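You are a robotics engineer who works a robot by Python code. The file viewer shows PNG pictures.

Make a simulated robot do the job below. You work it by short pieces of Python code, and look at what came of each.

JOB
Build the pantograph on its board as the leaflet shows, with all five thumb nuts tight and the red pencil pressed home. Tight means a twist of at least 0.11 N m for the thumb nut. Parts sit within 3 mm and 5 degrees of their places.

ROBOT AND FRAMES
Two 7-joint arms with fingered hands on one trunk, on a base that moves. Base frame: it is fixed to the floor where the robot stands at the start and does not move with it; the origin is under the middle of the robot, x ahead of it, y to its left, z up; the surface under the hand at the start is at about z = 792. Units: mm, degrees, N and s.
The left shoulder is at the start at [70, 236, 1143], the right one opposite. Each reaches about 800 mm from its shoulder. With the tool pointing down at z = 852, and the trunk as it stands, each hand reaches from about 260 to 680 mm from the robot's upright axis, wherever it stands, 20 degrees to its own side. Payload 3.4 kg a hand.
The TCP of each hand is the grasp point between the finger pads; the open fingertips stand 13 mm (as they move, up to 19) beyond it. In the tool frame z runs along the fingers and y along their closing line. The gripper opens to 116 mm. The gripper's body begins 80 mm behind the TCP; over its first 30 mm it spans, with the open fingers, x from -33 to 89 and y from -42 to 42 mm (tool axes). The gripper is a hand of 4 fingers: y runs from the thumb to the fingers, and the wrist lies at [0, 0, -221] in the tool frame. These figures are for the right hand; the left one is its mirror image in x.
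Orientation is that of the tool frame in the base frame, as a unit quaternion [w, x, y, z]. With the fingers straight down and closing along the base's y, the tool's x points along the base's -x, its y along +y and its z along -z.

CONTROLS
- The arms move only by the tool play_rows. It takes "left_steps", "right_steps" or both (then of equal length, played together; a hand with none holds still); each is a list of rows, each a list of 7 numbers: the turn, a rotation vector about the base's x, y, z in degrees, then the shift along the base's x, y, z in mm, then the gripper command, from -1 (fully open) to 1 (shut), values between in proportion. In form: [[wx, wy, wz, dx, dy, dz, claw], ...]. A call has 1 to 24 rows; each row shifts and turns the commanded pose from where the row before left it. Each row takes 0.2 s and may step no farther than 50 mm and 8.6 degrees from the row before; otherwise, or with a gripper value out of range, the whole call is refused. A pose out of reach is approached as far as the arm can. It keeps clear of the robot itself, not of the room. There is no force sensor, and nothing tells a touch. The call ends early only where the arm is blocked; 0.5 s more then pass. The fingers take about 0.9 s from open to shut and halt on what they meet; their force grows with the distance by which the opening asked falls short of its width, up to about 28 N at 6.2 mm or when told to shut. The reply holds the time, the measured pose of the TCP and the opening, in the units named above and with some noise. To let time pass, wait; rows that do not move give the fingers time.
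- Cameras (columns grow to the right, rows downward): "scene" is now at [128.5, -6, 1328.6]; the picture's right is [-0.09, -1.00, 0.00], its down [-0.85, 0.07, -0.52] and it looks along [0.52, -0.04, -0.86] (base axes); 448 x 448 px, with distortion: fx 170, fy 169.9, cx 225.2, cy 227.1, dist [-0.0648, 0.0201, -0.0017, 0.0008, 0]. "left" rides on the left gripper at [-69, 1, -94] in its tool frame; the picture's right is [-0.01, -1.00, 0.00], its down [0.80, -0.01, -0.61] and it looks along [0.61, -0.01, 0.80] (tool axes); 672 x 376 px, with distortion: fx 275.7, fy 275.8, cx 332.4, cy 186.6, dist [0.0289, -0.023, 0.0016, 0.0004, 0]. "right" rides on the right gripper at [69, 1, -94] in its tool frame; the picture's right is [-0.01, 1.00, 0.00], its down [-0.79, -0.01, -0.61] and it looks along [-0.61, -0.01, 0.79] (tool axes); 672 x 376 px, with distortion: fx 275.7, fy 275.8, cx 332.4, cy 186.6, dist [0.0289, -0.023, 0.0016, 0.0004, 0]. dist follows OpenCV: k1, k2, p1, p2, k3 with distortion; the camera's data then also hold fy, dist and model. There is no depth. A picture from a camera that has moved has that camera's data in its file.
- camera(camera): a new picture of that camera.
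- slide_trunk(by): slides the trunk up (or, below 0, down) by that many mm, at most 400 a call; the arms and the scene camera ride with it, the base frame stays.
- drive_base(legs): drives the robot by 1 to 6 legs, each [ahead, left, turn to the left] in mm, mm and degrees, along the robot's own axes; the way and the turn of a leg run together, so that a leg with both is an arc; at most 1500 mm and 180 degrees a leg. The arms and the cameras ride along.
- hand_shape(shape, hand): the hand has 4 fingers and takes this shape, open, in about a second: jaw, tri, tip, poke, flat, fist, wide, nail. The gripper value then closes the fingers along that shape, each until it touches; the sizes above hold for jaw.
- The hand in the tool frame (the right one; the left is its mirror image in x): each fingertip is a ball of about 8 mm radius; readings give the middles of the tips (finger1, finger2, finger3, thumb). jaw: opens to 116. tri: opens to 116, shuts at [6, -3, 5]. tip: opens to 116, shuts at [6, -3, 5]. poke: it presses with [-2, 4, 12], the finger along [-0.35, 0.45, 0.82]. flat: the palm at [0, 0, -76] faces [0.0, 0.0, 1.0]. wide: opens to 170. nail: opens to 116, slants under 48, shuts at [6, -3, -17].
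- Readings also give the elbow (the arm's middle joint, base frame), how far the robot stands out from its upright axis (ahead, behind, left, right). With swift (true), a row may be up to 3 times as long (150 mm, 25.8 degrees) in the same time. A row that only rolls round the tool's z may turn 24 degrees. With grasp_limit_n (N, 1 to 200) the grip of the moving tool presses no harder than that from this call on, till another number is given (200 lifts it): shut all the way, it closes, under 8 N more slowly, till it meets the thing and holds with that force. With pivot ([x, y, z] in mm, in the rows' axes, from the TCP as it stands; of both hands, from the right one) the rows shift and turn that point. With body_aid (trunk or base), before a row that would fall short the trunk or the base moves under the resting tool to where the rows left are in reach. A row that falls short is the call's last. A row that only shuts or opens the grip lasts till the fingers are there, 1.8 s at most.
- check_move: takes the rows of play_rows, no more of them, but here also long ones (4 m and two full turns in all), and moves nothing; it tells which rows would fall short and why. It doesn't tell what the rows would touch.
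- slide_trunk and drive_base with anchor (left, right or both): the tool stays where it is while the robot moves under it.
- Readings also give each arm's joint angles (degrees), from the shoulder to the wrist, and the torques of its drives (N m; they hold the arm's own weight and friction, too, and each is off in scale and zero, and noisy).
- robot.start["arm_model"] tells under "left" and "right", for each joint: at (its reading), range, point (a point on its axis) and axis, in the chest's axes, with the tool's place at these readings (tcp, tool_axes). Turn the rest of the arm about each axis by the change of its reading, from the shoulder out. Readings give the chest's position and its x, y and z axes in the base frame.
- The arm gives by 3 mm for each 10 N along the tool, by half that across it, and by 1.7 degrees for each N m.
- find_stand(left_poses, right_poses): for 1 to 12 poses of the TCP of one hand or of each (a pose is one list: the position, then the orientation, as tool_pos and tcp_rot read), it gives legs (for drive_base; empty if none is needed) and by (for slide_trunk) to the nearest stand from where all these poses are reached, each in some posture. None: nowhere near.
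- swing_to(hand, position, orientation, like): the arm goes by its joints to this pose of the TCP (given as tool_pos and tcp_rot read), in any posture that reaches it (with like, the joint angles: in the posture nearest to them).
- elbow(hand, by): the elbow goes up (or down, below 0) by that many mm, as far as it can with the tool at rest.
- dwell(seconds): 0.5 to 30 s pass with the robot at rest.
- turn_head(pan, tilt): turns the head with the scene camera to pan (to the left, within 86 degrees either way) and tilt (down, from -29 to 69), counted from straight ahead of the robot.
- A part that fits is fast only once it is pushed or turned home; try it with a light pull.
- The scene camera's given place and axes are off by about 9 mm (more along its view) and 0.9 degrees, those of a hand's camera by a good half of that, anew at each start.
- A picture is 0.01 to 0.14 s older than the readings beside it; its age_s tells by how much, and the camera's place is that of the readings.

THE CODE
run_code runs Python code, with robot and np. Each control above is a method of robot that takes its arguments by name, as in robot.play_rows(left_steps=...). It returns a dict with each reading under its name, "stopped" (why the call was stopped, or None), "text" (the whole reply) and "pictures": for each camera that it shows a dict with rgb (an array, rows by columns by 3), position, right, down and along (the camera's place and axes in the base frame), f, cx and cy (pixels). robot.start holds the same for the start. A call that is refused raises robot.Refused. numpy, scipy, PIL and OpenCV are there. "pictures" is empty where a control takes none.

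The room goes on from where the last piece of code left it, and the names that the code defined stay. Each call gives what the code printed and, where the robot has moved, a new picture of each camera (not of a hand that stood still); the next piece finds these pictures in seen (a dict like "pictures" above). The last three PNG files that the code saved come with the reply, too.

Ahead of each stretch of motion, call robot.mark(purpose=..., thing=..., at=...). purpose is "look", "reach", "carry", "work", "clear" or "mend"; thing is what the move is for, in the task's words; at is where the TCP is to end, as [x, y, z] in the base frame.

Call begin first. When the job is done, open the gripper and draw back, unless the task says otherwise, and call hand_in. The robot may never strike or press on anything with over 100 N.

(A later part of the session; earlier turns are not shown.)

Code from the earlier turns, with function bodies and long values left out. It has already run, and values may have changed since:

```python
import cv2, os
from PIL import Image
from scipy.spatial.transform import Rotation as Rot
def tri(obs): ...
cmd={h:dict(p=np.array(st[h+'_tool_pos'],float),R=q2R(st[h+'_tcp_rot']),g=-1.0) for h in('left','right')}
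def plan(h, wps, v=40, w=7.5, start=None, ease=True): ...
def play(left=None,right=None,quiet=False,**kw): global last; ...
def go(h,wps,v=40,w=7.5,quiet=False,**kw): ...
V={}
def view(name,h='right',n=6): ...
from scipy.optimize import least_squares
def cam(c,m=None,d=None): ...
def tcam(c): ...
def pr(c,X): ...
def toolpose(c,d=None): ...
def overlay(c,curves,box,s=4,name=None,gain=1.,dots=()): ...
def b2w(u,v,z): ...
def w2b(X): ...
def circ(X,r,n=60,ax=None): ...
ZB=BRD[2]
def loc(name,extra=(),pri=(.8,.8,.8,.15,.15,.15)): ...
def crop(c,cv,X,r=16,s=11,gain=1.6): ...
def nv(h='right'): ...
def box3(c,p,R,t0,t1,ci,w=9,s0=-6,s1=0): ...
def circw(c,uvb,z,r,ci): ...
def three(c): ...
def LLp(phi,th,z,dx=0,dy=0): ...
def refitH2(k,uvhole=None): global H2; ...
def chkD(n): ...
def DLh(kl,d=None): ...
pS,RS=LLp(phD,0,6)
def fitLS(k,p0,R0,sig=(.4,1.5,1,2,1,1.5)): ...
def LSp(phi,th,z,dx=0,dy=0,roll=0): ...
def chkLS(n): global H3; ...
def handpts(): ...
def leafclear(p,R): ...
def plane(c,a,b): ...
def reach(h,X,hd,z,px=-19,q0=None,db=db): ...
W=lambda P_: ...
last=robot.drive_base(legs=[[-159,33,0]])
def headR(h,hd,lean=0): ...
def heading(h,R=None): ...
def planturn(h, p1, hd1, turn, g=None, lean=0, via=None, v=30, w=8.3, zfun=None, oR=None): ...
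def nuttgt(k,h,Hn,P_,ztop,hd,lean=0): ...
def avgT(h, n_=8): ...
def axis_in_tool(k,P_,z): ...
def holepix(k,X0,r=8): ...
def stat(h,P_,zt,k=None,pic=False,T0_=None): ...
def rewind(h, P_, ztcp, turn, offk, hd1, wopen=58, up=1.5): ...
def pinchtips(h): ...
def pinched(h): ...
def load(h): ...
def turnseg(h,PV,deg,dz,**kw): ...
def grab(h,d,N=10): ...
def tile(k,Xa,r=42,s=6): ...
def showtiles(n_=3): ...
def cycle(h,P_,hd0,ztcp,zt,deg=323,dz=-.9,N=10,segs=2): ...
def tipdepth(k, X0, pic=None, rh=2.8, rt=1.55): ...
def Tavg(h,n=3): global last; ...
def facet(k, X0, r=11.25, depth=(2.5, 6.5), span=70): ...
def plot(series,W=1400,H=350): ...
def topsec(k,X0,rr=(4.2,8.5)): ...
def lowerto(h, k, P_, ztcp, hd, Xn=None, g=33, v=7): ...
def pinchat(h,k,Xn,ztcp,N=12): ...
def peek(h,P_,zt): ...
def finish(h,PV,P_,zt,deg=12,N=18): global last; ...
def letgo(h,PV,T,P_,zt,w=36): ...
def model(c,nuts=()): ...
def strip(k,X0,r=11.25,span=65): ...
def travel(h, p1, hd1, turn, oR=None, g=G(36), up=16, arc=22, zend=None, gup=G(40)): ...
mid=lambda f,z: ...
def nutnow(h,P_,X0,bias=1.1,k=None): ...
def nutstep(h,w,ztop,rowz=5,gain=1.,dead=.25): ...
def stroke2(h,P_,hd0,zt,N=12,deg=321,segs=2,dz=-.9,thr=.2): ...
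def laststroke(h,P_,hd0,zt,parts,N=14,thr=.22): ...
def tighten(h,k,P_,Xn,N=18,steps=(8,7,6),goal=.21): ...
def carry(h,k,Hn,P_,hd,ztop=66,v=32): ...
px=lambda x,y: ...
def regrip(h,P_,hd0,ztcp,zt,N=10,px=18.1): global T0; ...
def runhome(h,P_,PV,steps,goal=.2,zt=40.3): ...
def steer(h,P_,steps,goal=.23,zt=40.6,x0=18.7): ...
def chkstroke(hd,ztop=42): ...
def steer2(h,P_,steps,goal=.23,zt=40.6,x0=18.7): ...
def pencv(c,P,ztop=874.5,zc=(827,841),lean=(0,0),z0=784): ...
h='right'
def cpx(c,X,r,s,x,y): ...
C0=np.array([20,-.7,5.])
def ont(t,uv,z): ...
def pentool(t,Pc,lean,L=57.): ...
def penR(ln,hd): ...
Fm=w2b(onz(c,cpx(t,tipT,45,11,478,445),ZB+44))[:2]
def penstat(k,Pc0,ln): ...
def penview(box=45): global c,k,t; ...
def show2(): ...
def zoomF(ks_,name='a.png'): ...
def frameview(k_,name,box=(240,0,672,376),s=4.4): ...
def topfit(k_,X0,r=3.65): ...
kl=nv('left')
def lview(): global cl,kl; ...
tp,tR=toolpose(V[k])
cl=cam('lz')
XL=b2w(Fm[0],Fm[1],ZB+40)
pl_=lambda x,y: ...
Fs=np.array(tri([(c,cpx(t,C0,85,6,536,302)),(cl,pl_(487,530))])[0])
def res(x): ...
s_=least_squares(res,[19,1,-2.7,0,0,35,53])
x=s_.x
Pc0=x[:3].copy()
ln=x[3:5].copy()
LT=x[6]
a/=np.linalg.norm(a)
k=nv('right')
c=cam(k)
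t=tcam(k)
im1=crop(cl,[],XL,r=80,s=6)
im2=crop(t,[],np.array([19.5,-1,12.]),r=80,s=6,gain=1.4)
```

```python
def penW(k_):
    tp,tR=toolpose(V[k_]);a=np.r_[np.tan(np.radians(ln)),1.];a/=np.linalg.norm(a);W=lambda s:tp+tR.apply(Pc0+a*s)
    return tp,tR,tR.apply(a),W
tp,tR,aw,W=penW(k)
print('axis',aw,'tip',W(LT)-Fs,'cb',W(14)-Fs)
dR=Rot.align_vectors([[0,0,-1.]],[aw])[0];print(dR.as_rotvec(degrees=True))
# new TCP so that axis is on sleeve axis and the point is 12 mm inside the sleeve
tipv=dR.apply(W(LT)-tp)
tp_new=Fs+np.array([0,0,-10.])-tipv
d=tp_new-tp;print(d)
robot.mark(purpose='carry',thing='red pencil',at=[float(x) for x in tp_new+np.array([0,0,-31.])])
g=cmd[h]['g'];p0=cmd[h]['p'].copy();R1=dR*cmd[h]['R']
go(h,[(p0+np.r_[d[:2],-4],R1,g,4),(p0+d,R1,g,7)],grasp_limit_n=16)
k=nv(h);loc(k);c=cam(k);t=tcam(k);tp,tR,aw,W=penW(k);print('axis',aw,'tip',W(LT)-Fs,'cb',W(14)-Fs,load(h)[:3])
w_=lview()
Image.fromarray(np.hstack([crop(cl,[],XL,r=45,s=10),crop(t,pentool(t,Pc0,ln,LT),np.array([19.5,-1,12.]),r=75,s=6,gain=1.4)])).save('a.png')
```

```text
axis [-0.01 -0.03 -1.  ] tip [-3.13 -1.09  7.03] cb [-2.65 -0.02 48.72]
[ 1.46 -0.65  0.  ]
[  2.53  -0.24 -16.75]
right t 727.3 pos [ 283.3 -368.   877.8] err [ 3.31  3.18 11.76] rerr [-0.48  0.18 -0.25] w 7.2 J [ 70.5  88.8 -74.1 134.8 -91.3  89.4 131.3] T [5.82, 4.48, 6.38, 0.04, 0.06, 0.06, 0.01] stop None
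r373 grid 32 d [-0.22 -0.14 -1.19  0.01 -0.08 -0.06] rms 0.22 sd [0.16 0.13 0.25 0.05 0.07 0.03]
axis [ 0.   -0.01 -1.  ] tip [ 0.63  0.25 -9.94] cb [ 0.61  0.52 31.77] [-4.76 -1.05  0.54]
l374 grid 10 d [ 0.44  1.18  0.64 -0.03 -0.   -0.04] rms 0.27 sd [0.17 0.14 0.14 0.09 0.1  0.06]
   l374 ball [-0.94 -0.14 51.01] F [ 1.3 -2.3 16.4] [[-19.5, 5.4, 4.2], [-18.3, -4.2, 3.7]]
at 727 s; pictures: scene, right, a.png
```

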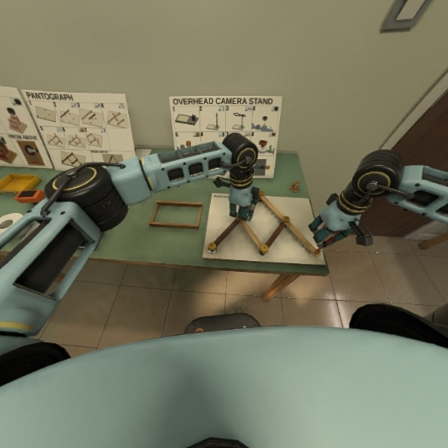

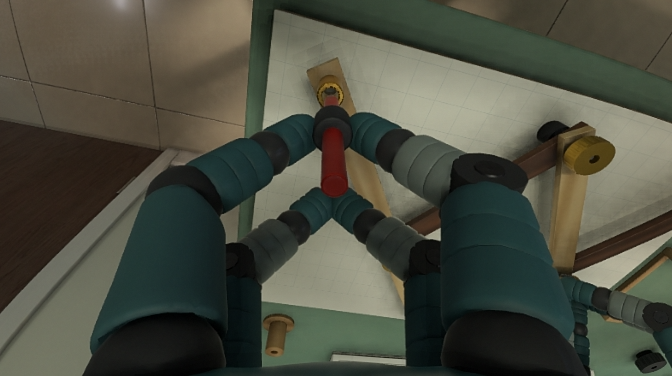

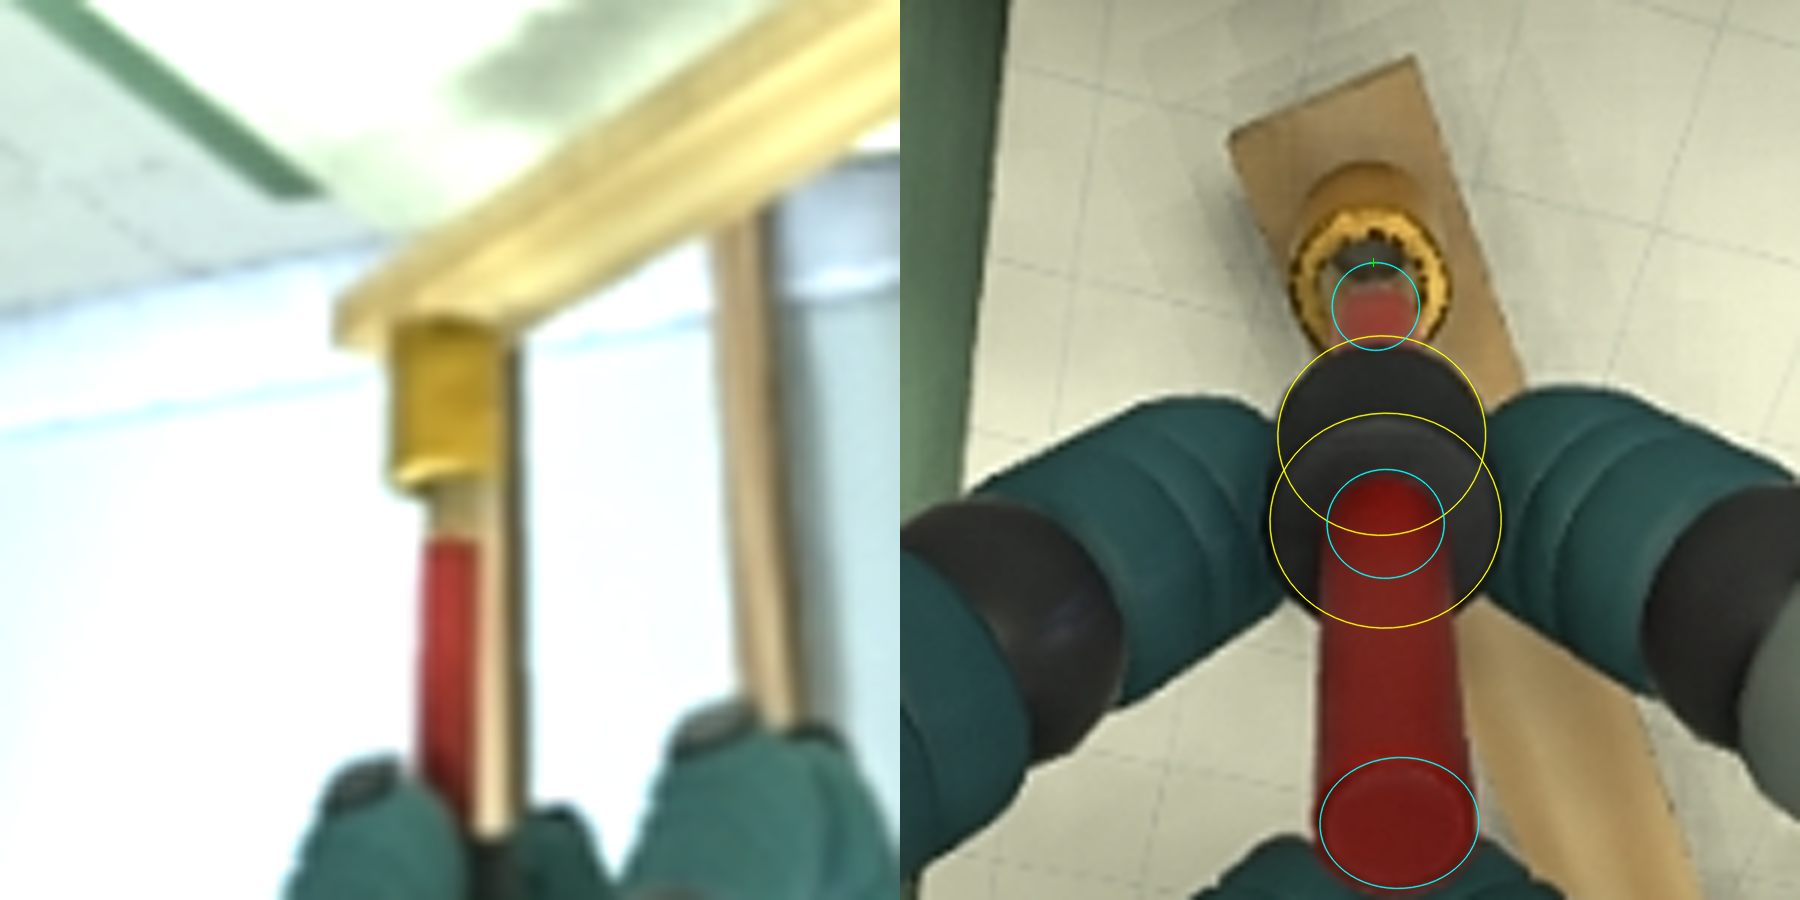

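```python
def both(name='a.png',pre=True):
    global k,c,t,tp,tR,aw,W
    k=nv(h);loc(k);c=cam(k);t=tcam(k);tp,tR,aw,W=penW(k);print('axis',aw.round(3),'tip',W(LT)-Fs,'cb',W(14)-Fs,'TCP',round(tp[2]-ZB,2),'F',load(h)[:3])
    lview()
    im=np.hstack([crop(cl,[],XL,r=45,s=10),crop(t,[circw(c,Fm,ZB+28,7,3)]+box3(c,b2w(Fm[0],Fm[1],ZB+28),RS,-12,60,5)+pentool(t,Pc0,ln,LT)[:2],np.array([19.5,-1,12.]),r=75,s=6,gain=1.4)])
    Image.fromarray(im).save(name);return im
p0=cmd[h]['p'].copy()
go(h,[(p0+[-0.4,-0.3,-22],None,g,8),(p0+[-0.4,-0.3,-28],None,g,3)],grasp_limit_n=16)
im=both()
```

```text
right t 729.0 pos [ 282.2 -369.8  849.1] err [ 2.61  1.68 11.06] rerr [-0.48  0.18 -0.25] w 7.2 J [ 67.   88.3 -76.6 134.  -95.6  85.4 131.2] T [5.98, 4.66, 6.69, 0.72, 0.01, 0.01, 0.05] stop None
r375 grid 32 d [ 0.37  0.57 -0.14 -0.02 -0.04 -0.09] rms 0.19 sd [0.12 0.11 0.21 0.04 0.07 0.03]
axis [ 0.   -0.01 -1.  ] tip [  0.59  -0.48 -37.89] cb [ 0.57 -0.19  3.82] TCP 57.44 F [-1.83 -1.48 -0.14]
l376 grid 10 d [ 0.45  1.25  0.61  0.02 -0.02 -0.04] rms 0.26 sd [0.17 0.14 0.14 0.09 0.1  0.06]
   l376 ball [-0.94 -0.11 51.01] F [ 1.4 -1.9 16.3] [[-19.5, 5.4, 4.2], [-18.3, -4.2, 3.7]]
at 729 s; pictures: scene, right, a.png
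```

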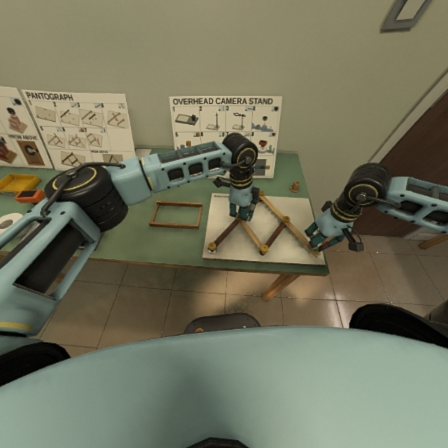

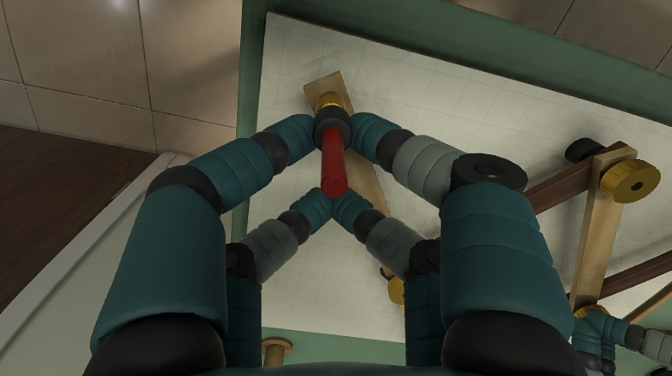

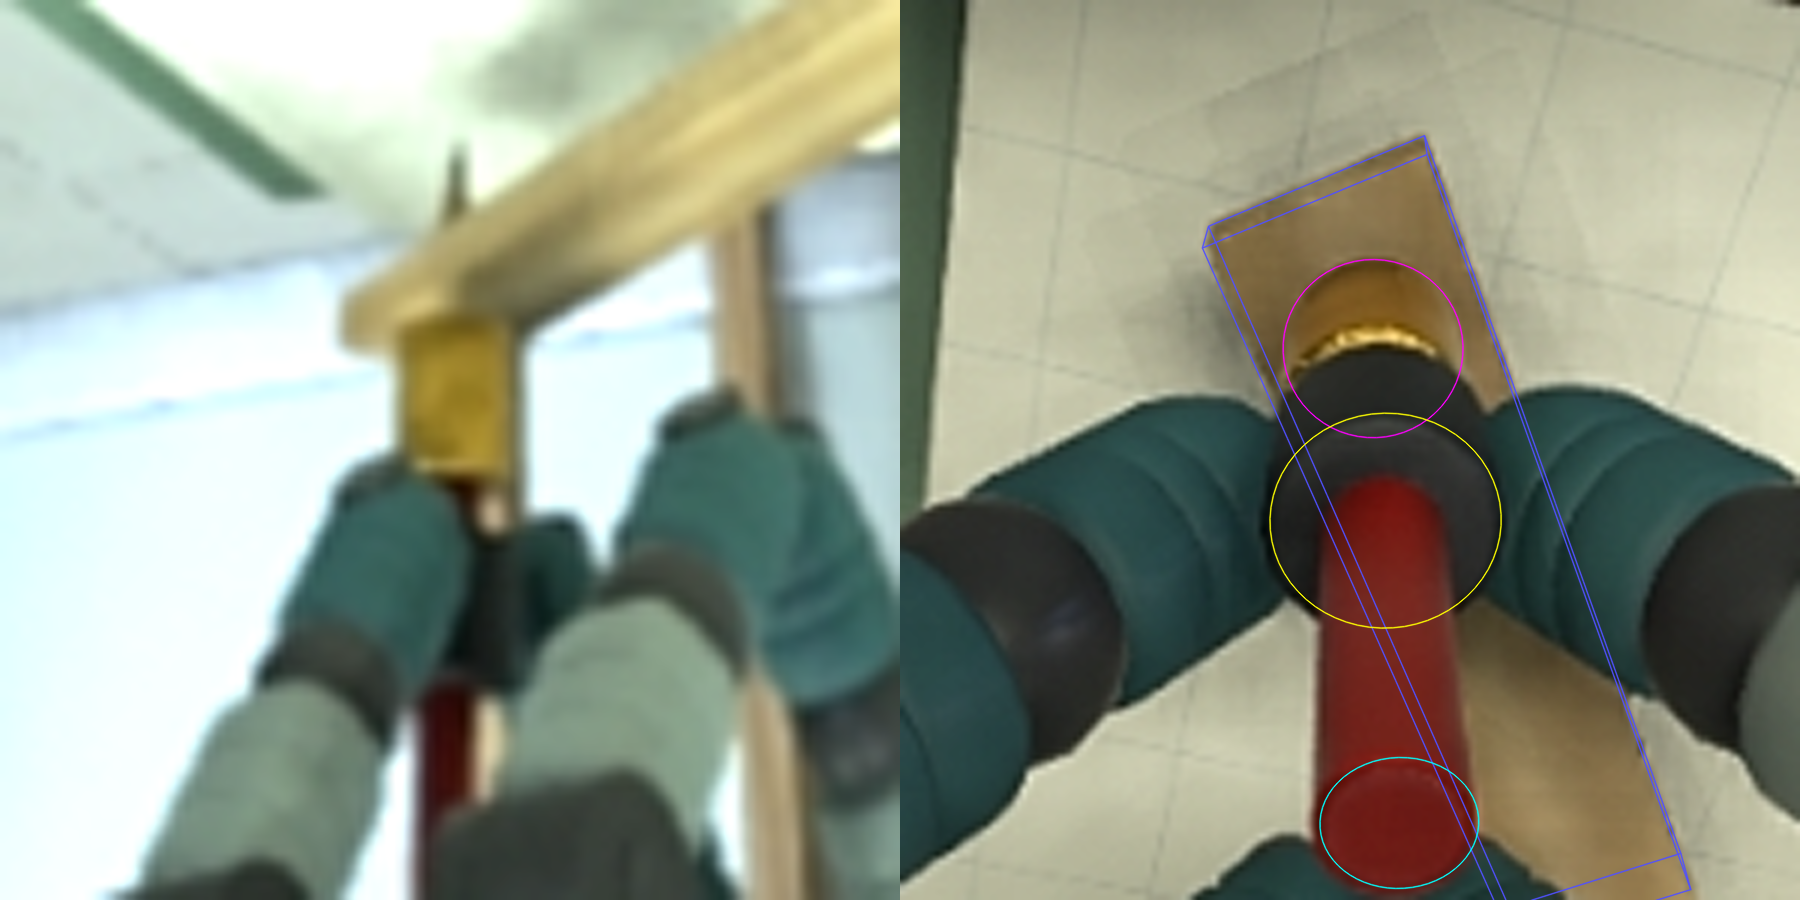

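```python
T0=np.array(last[h+'_joint torques'])
hist=[(kl,k,tp[2]-ZB,0.)]
robot.mark(purpose='work',thing='red pencil',at=[float(tp[0]),float(tp[1]),float(ZB+51)])
def strip(keys,name='s.png',box=(314,288,350,372),s=10,gain=1.5):
    ims=[]
    for kl_,k_,z_,f_ in keys:
        im=overlay(V[kl_],[],box,s,gain=gain);cv2.putText(im,'%.1f  %.1fN'%(z_,f_),(5,20),0,.7,(255,0,0),2)
        for y in range(0,im.shape[0],50): cv2.line(im,(0,y),(14,y),(255,0,0),1);cv2.line(im,(im.shape[1]-14,y),(im.shape[1],y),(255,0,0),1)
        ims.append(im)
    while len(ims)%5: ims.append(np.zeros_like(ims[0]))
    Image.fromarray(np.vstack([np.hstack(ims[i:i+5]) for i in range(0,len(ims),5)])).save(name)
def step(dz,dxy=(0,0),lim=200,v=2,extra=0):
    p0=cmd[h]['p'].copy()
    play(right=plan(h,[(p0+[dxy[0],dxy[1],dz],None,g,v)])+[[0,0,0,0,0,0,g]]*extra,quiet=True,grasp_limit_n=lim)
    im=both();hist.append((kl,k,tp[2]-ZB,load(h)[2]));print('   w',last['right_gripper_width'],[t_ for t_ in last['right_fingertips'] if t_[0]>0])
step(-3.5,extra=2)
strip(hist)
```

```text
r377 grid 31 d [ 0.41  0.03 -0.41 -0.03 -0.09 -0.04] rms 0.19 sd [0.12 0.11 0.22 0.04 0.07 0.04]
axis [ 0.   -0.01 -1.  ] tip [  0.93   0.02 -41.15] cb [0.9  0.28 0.56] TCP 54.17 F [ 0.9   1.48 -0.74]
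l378 grid 10 d [ 0.41  1.27  0.6   0.02 -0.01 -0.04] rms 0.26 sd [0.17 0.14 0.14 0.09 0.1  0.06]
   l378 ball [-0.94 -0.09 51.01] F [ 1.4 -2.4 16.1] [[-19.5, 5.4, 4.2], [-18.3, -4.2, 3.7]]
   w 7.6 [[18.7, 13.3, 3.9], [19.4, -10.5, 2.9]]
at 730 s; pictures: scene, right, a.png, s.png
```

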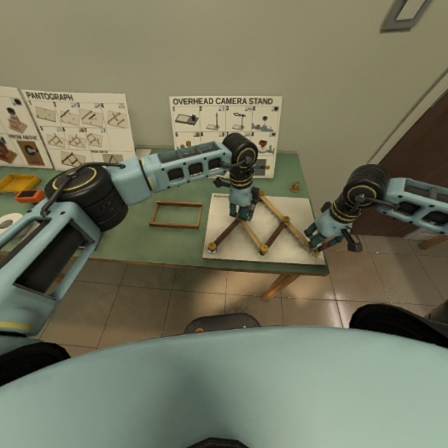

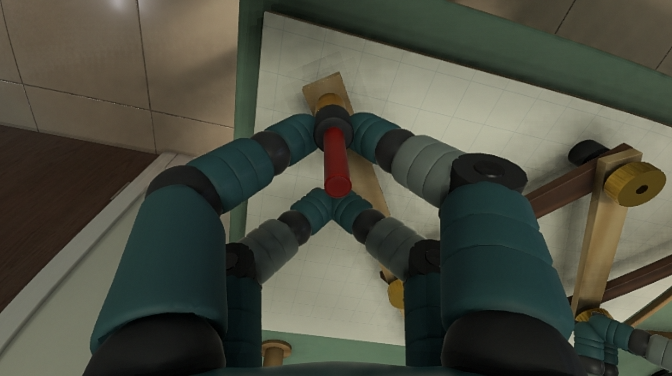

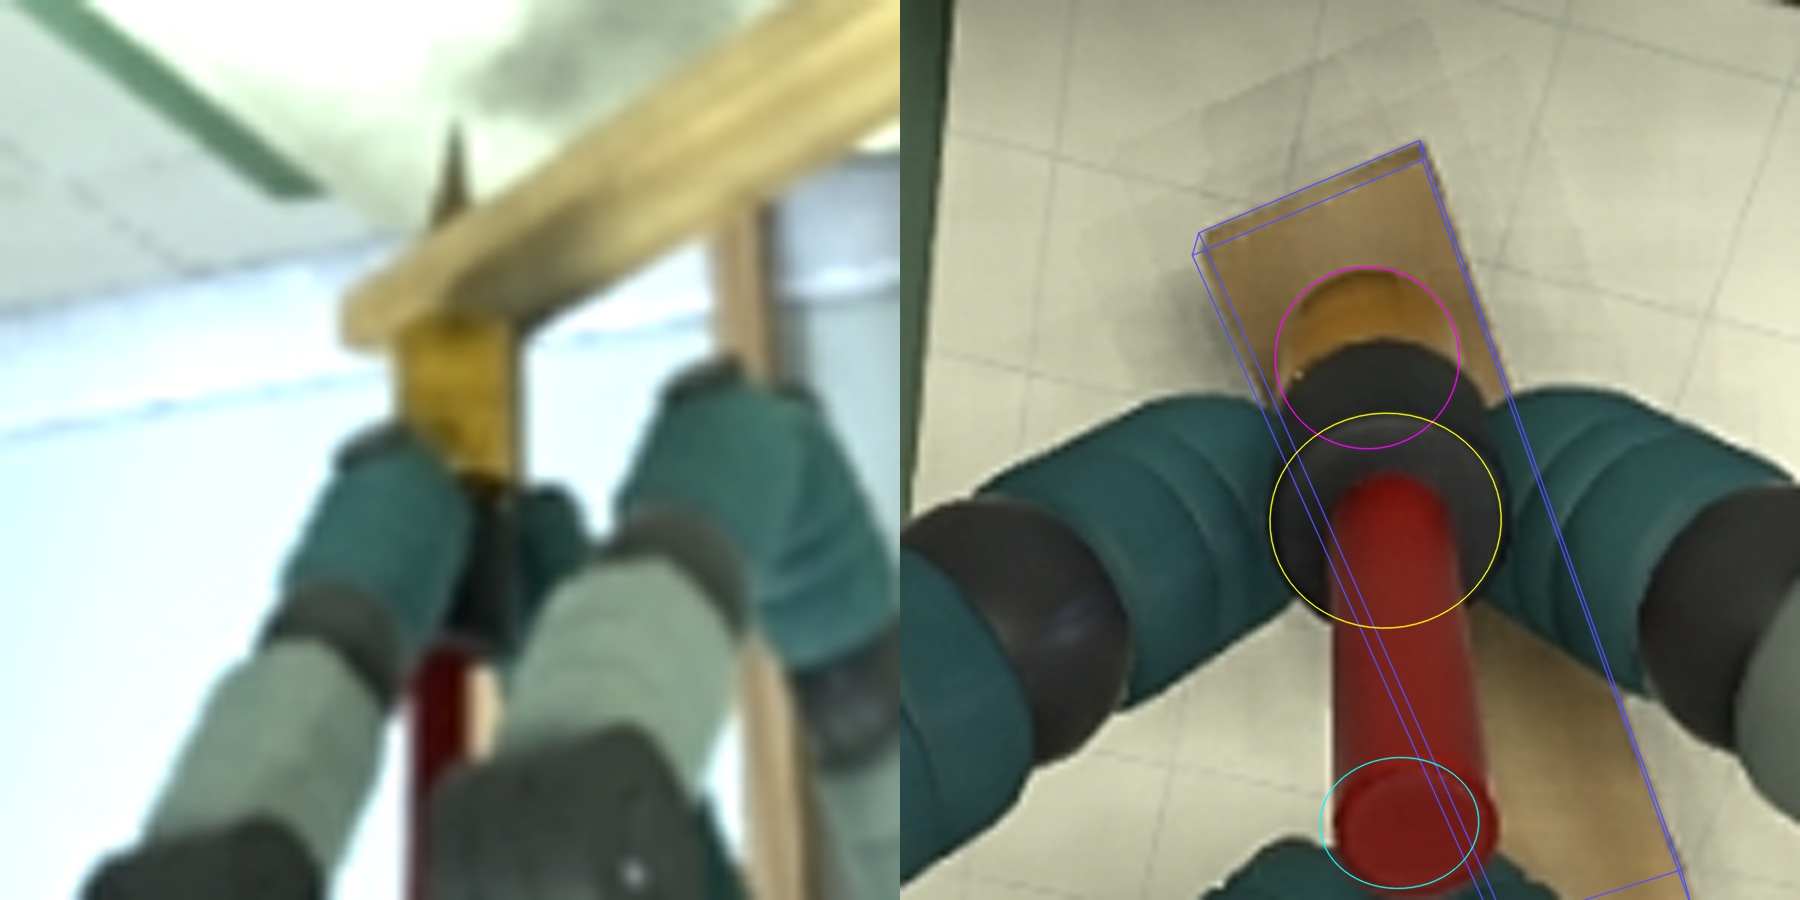

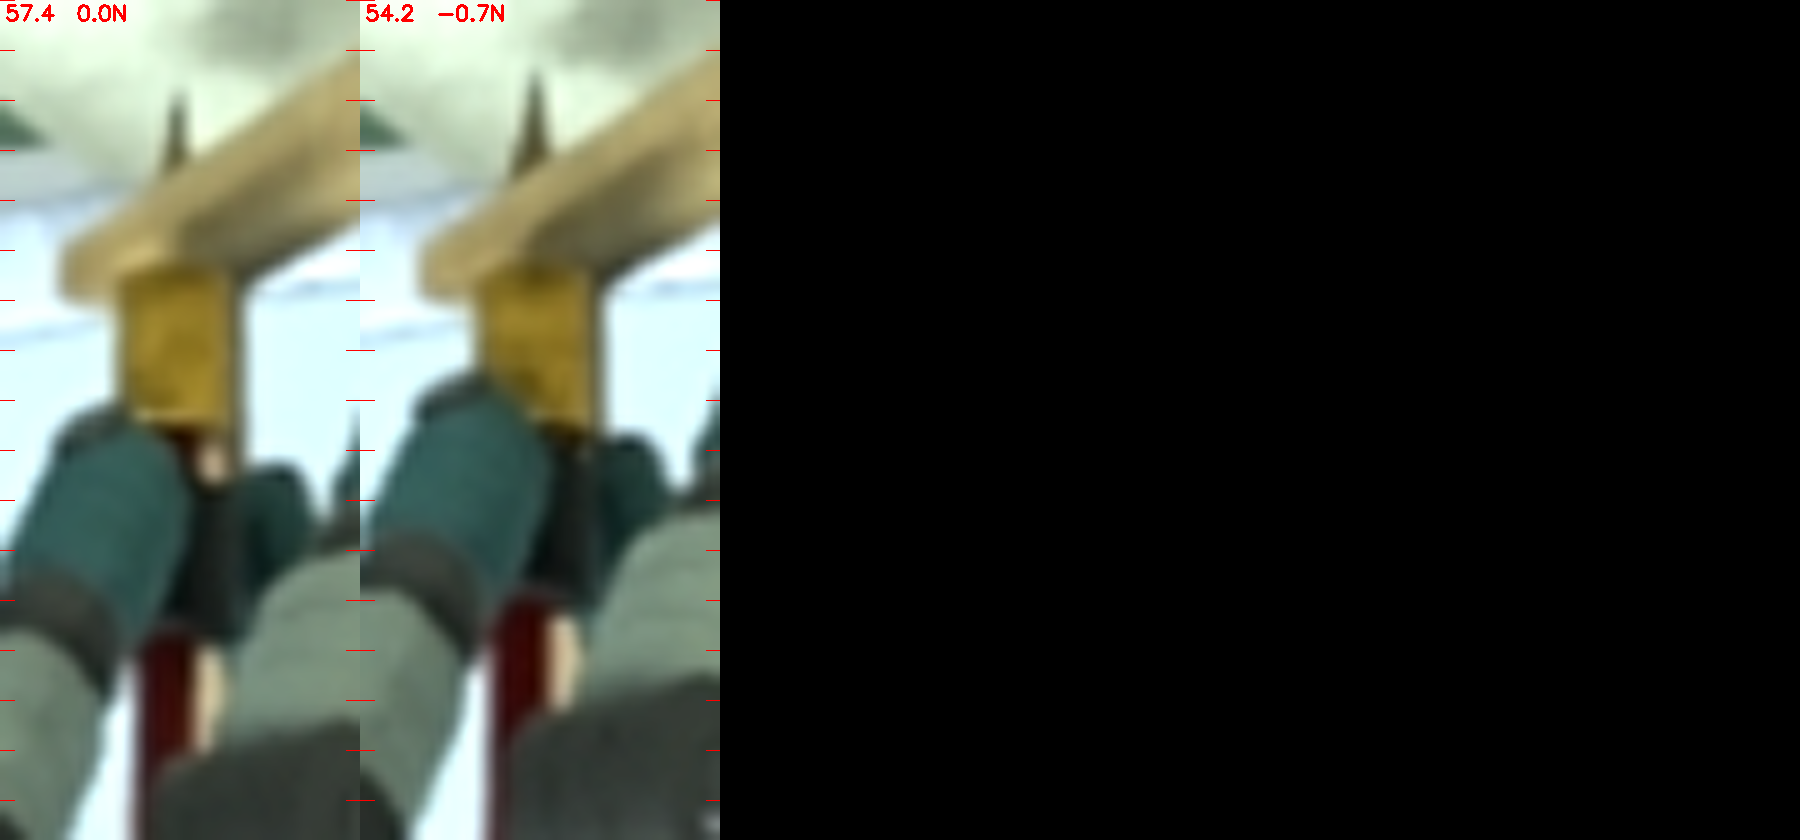

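```python
step(-2.5)
if load(h)[2]<8: step(-2)
if load(h)[2]<8: step(-1.5)
strip(hist)
```

```text
r379 grid 32 d [ 0.22  1.12 -0.06 -0.01 -0.1  -0.05] rms 0.19 sd [0.13 0.12 0.21 0.04 0.07 0.04]
axis [-0.   -0.01 -1.  ] tip [  1.09   0.3  -43.07] cb [ 1.11  0.57 -1.36] TCP 52.23 F [-2.89 -1.23  3.2 ]
l380 grid 10 d [ 0.45  1.28  0.59  0.   -0.01 -0.04] rms 0.25 sd [0.17 0.14 0.14 0.09 0.1  0.06]
   l380 ball [-0.95 -0.09 50.99] F [ 1.5 -1.9 16. ] [[-19.5, 5.4, 4.2], [-18.3, -4.2, 3.7]]
   w 7.7 [[18.7, 13.3, 3.9], [19.4, -10.5, 2.9]]
r381 grid 30 d [ 0.04 -0.17  0.01 -0.03 -0.07 -0.11] rms 0.17 sd [0.13 0.13 0.22 0.04 0.07 0.04]
axis [-0.   -0.01 -1.  ] tip [  1.11  -0.28 -44.18] cb [ 1.17 -0.04 -2.47] TCP 51.11 F [-3.59 -0.33  5.73]
l382 grid 9 d [ 0.45  1.26  0.62  0.03 -0.01 -0.06] rms 0.24 sd [0.18 0.16 0.14 0.13 0.11 0.06]
   l382 ball [-0.93 -0.11 51.  ] F [ 1.4 -2.  16.1] [[-19.5, 5.4, 4.2], [-18.3, -4.2, 3.7]]
   w 7.7 [[19.2, 11.7, 4.0], [19.4, -10.5, 2.9]]
r383 grid 29 d [ 0.05 -0.09 -0.01 -0.02 -0.1  -0.12] rms 0.18 sd [0.13 0.12 0.21 0.04 0.07 0.04]
axis [-0.   -0.01 -1.  ] tip [  1.15  -0.43 -44.47] cb [ 1.24 -0.19 -2.76] TCP 50.8 F [-1.63  0.19  6.24]
l384 grid 10 d [ 0.49  1.25  0.63 -0.01 -0.   -0.02] rms 0.26 sd [0.17 0.14 0.14 0.09 0.1  0.06]
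   l384 ball [-0.96 -0.09 51.  ] F [ 1.5 -1.9 16.1] [[-19.5, 5.4, 4.2], [-18.3, -4.2, 3.7]]
   w 7.8 [[19.2, 11.7, 4.0], [19.4, -10.5, 2.9]]
at 733 s; pictures: scene, right, a.png, s.png
```

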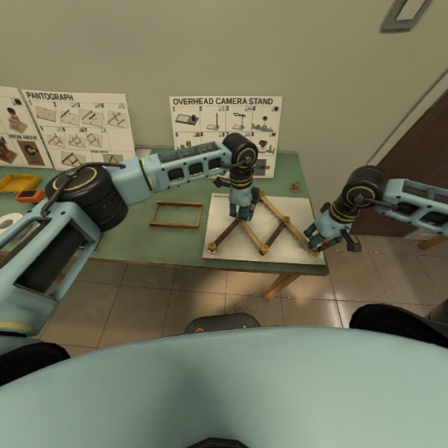

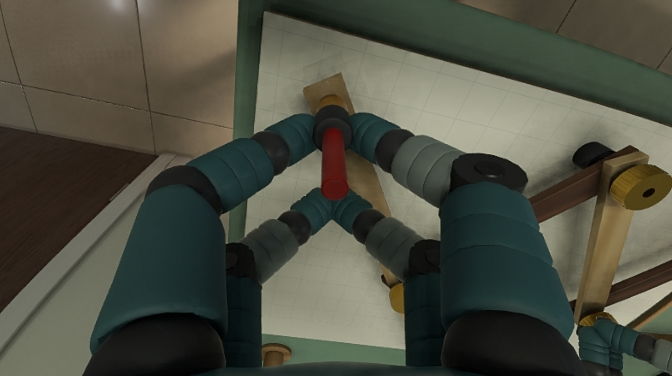

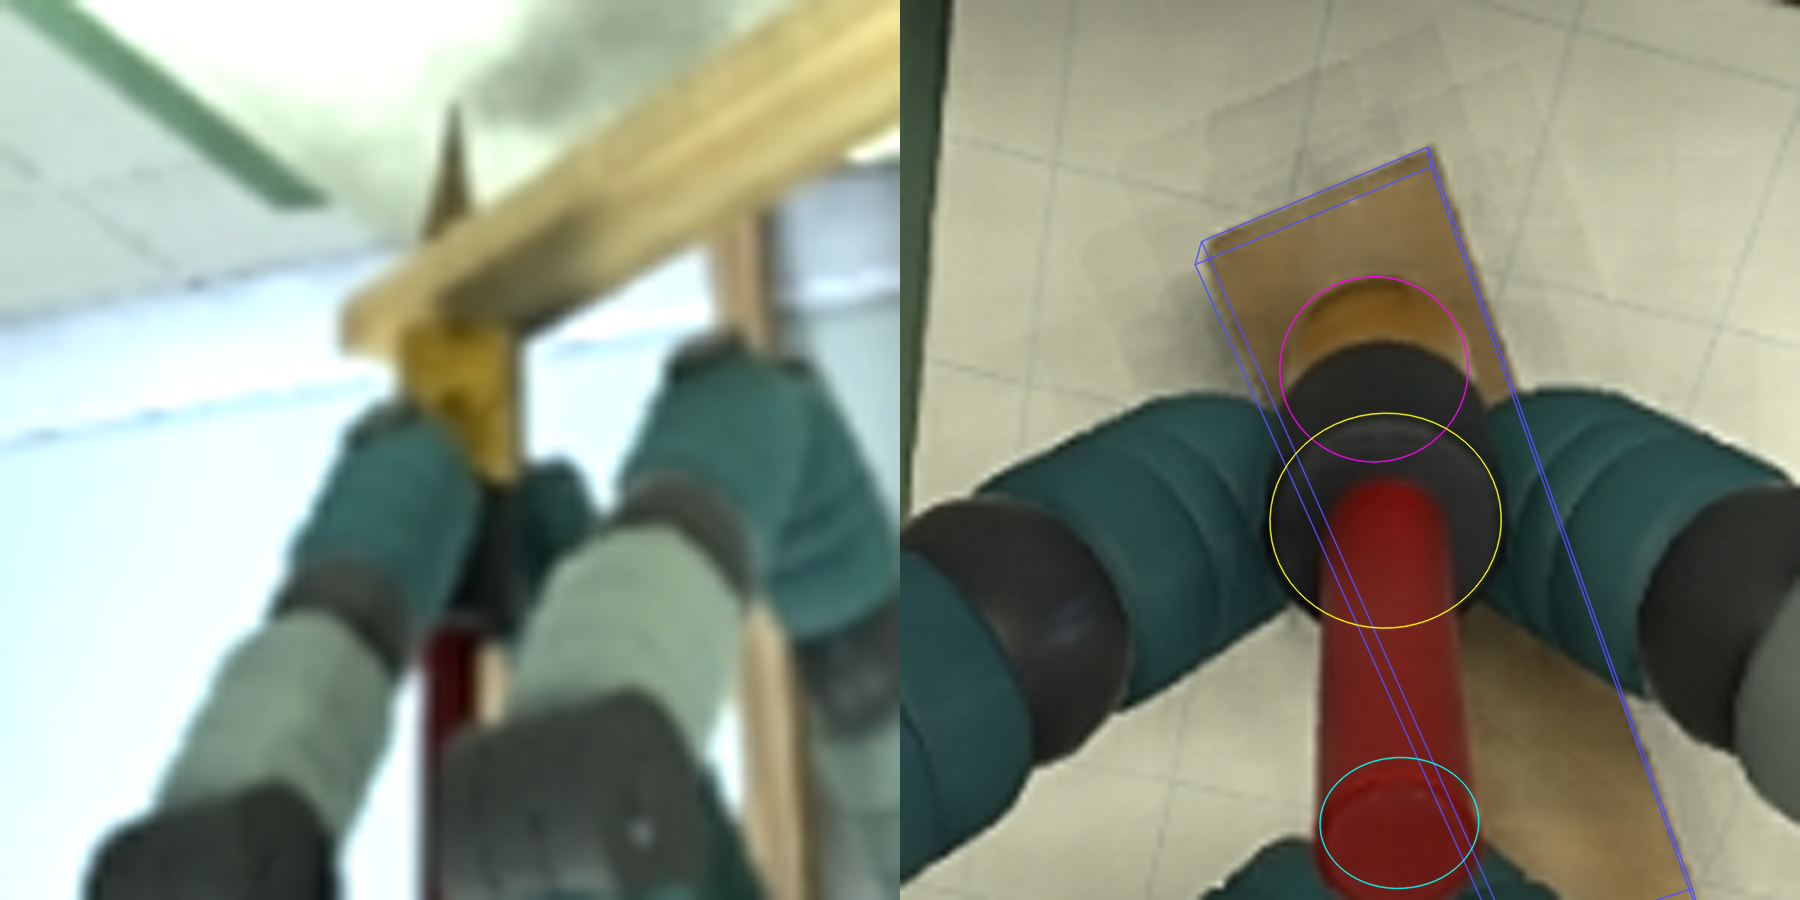

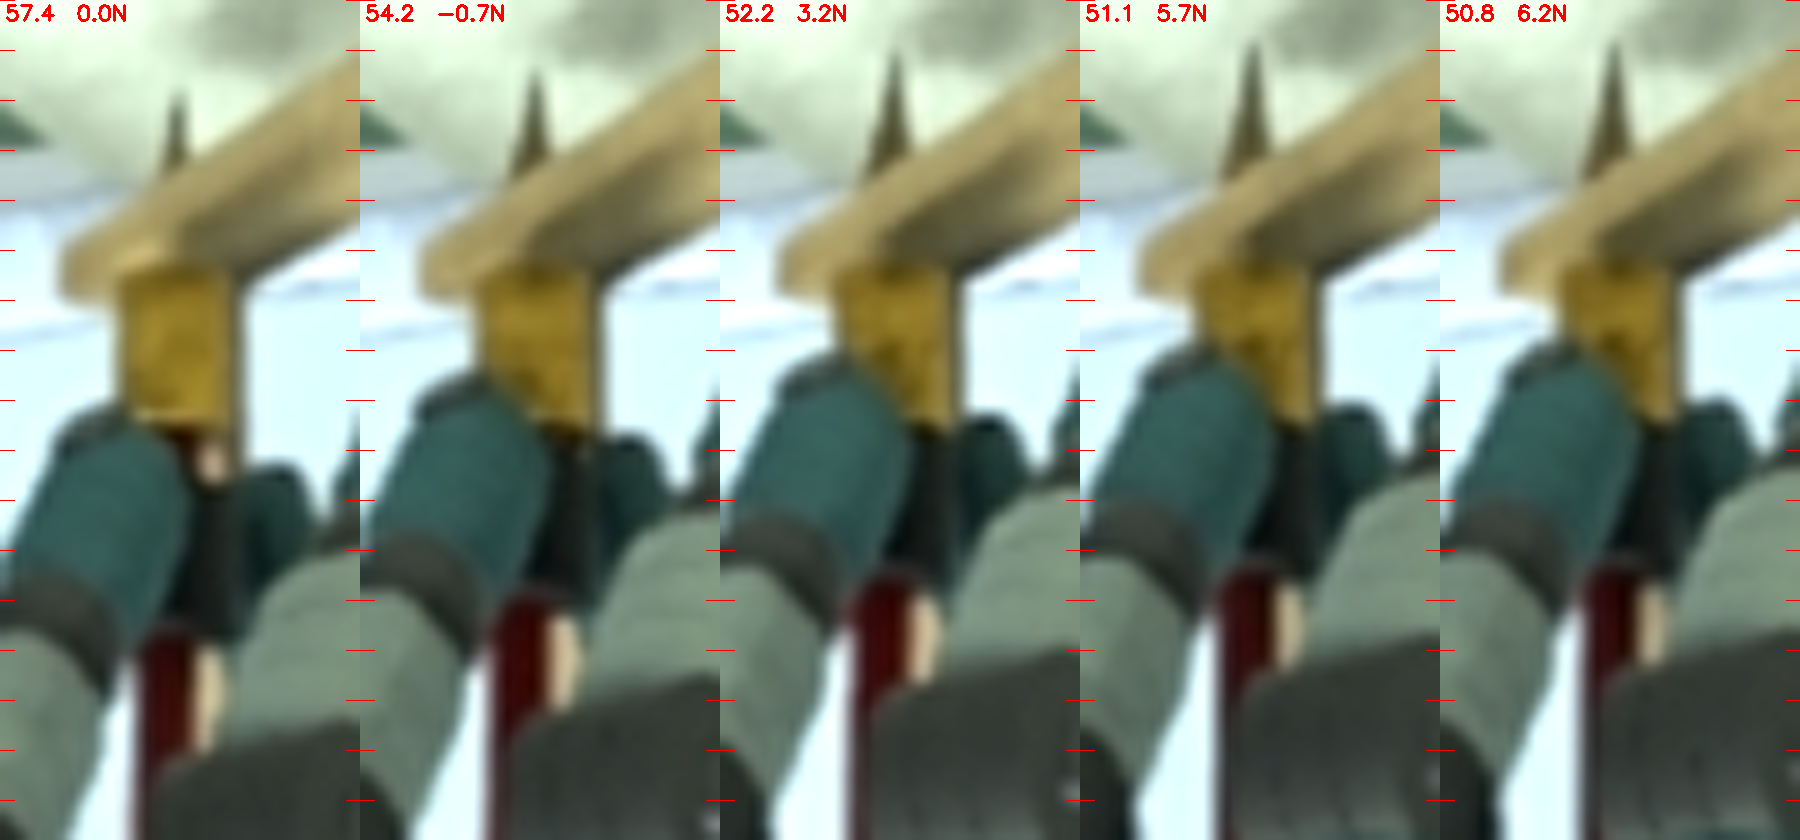

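```python
step(-2)
if load(h)[2]<14: step(-1.5)
strip(hist[2:])
```

```text
r385 grid 30 d [ 0.45  0.55 -0.27 -0.08 -0.07 -0.1 ] rms 0.17 sd [0.13 0.13 0.22 0.05 0.07 0.04]
axis [-0.   -0.01 -1.  ] tip [  0.96  -0.26 -45.03] cb [ 1.13 -0.01 -3.32] TCP 50.19 F [-0.49  0.79 13.06]
l386 grid 10 d [ 0.44  1.28  0.62  0.01 -0.   -0.06] rms 0.26 sd [0.17 0.14 0.14 0.09 0.1  0.06]
   l386 ball [-1.04 -0.06 51.  ] F [ 2.  -2.3 15.9] [[-19.5, 5.4, 4.2], [-18.3, -4.2, 3.7]]
   w 8.3 [[19.0, 11.1, 3.5], [19.4, -10.5, 2.9]]
r387 grid 32 d [ 0.45  0.52 -0.27 -0.07 -0.08 -0.12] rms 0.19 sd [0.13 0.12 0.2  0.04 0.07 0.04]
axis [-0.   -0.01 -1.  ] tip [  1.08  -0.23 -45.33] cb [ 1.26  0.02 -3.62] TCP 49.89 F [-2.56  0.74 18.61]
l388 grid 10 d [ 0.43  1.29  0.6   0.01 -0.01 -0.06] rms 0.27 sd [0.17 0.14 0.14 0.09 0.1  0.06]
   l388 ball [-1.08 -0.02 51.01] F [ 1.3 -1.8 16.1] [[-18.4, 4.9, 3.1], [-18.3, -4.2, 3.7]]
   w 8.4 [[19.0, 11.1, 3.5], [19.4, -10.5, 2.9]]
at 734 s; pictures: scene, a.png, s.png
```

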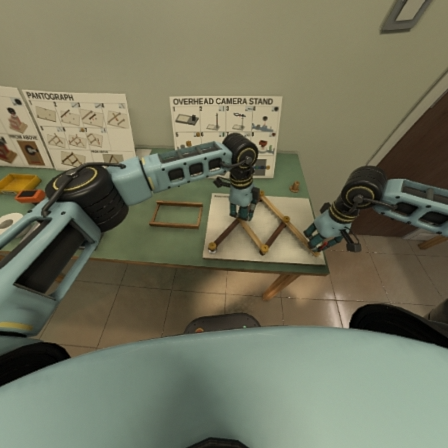

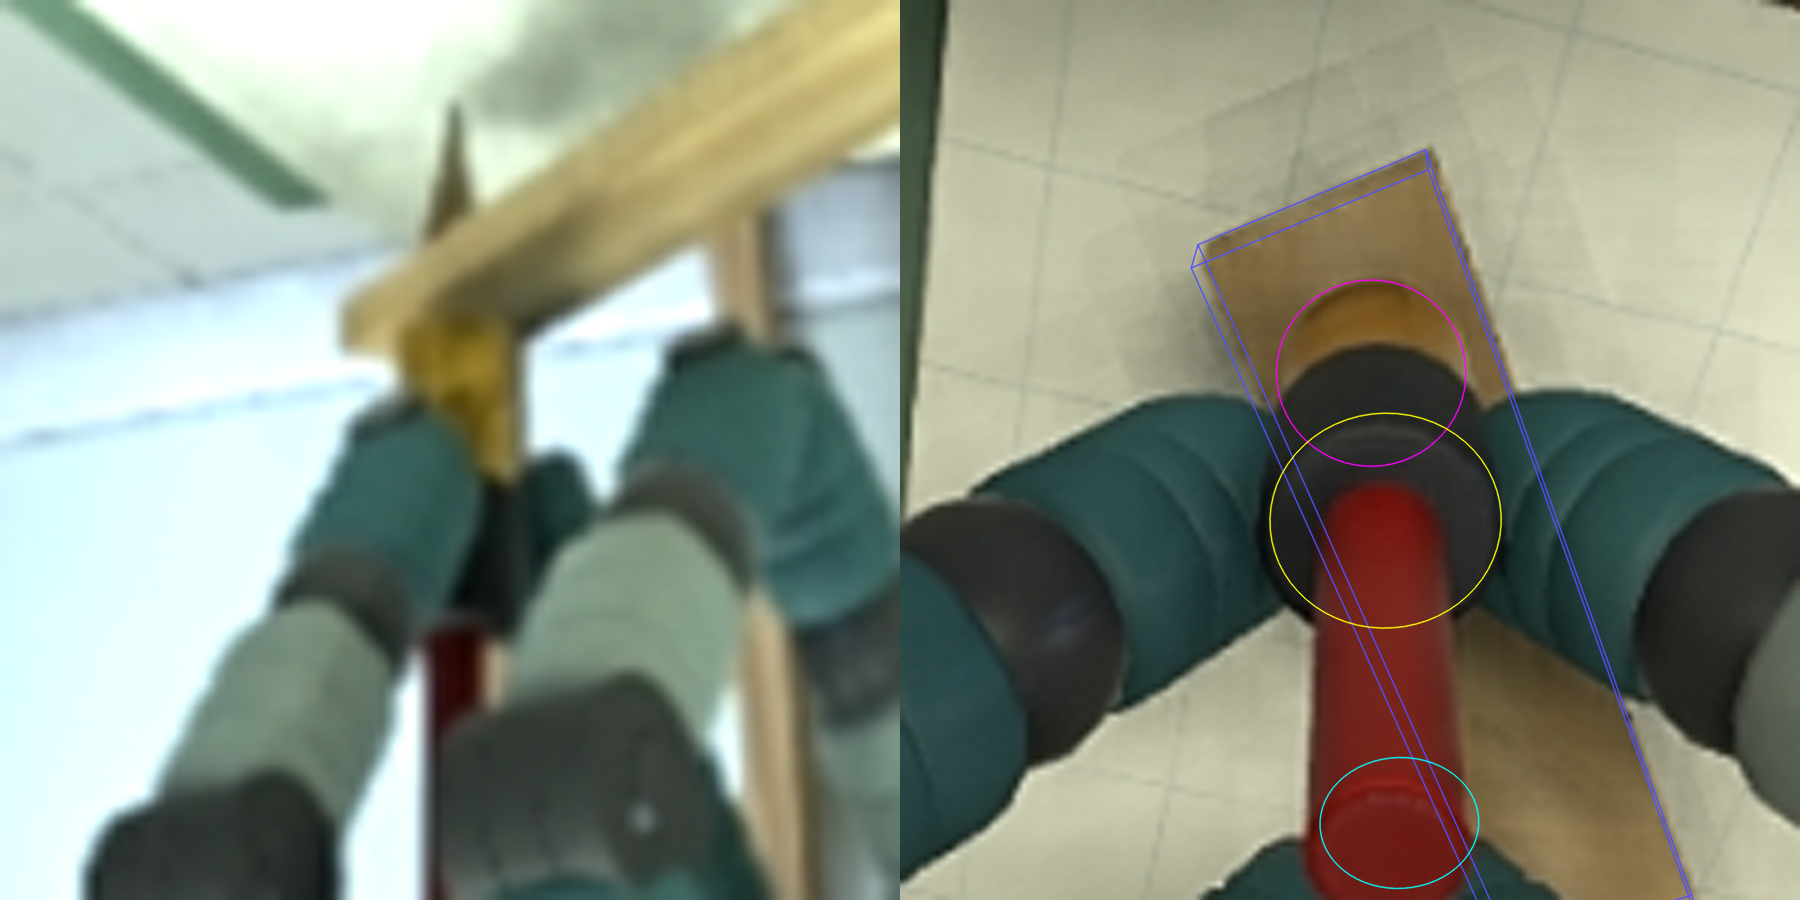

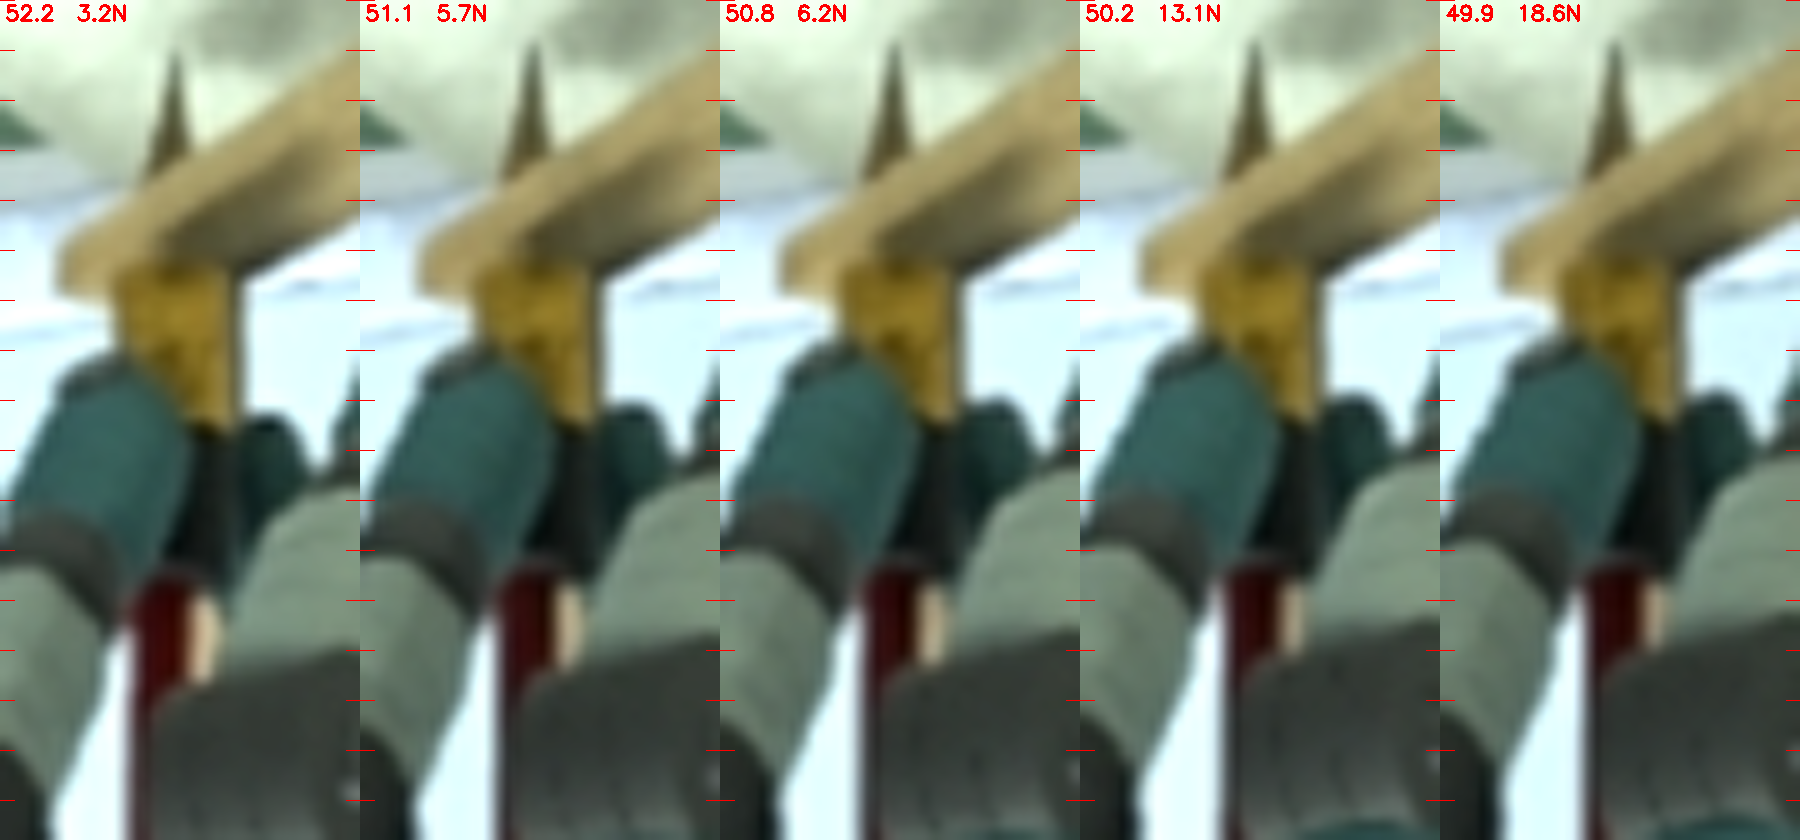

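```python
n0=len(hist)
step(8.5,v=3)
step(2.5)
strip(hist[n0-1:])
```

```text
r389 grid 35 d [ 0.77 -0.37  0.06 -0.02 -0.1  -0.06] rms 0.17 sd [0.12 0.11 0.2  0.04 0.06 0.03]
axis [ 0.   -0.01 -1.  ] tip [  0.79  -0.74 -42.49] cb [ 0.79 -0.46 -0.78] TCP 52.82 F [ 3.24  2.91 -0.62]
l390 grid 9 d [ 0.41  1.29  0.61  0.03 -0.03 -0.11] rms 0.25 sd [0.18 0.16 0.14 0.13 0.11 0.06]
   l390 ball [-0.9  -0.09 50.93] F [ 2.7 -4.1 16. ] [[-18.4, 4.9, 3.1], [-18.3, -4.2, 3.7]]
   w 8.4 [[18.9, 12.3, 4.0], [19.4, -10.5, 2.9]]
r391 grid 30 d [-0.06  0.7  -0.28  0.    0.03  0.04] rms 0.18 sd [0.12 0.12 0.22 0.05 0.07 0.04]
axis [ 0.   -0.01 -1.  ] tip [  0.94  -0.72 -40.62] cb [ 0.9  -0.43  1.1 ] TCP 54.71 F [ 0.18  2.1  -2.51]
l392 grid 9 d [ 0.4   1.31  0.6   0.03 -0.03 -0.11] rms 0.25 sd [0.18 0.16 0.14 0.13 0.11 0.06]
   l392 ball [-0.9  -0.08 50.93] F [ 1.5 -2.5 15.7] [[-18.4, 4.9, 3.1], [-18.3, -4.2, 3.7]]
   w 8.4 [[18.5, 12.0, 3.0], [19.4, -10.5, 2.9]]
at 736 s; pictures: scene, right, a.png, s.png
```

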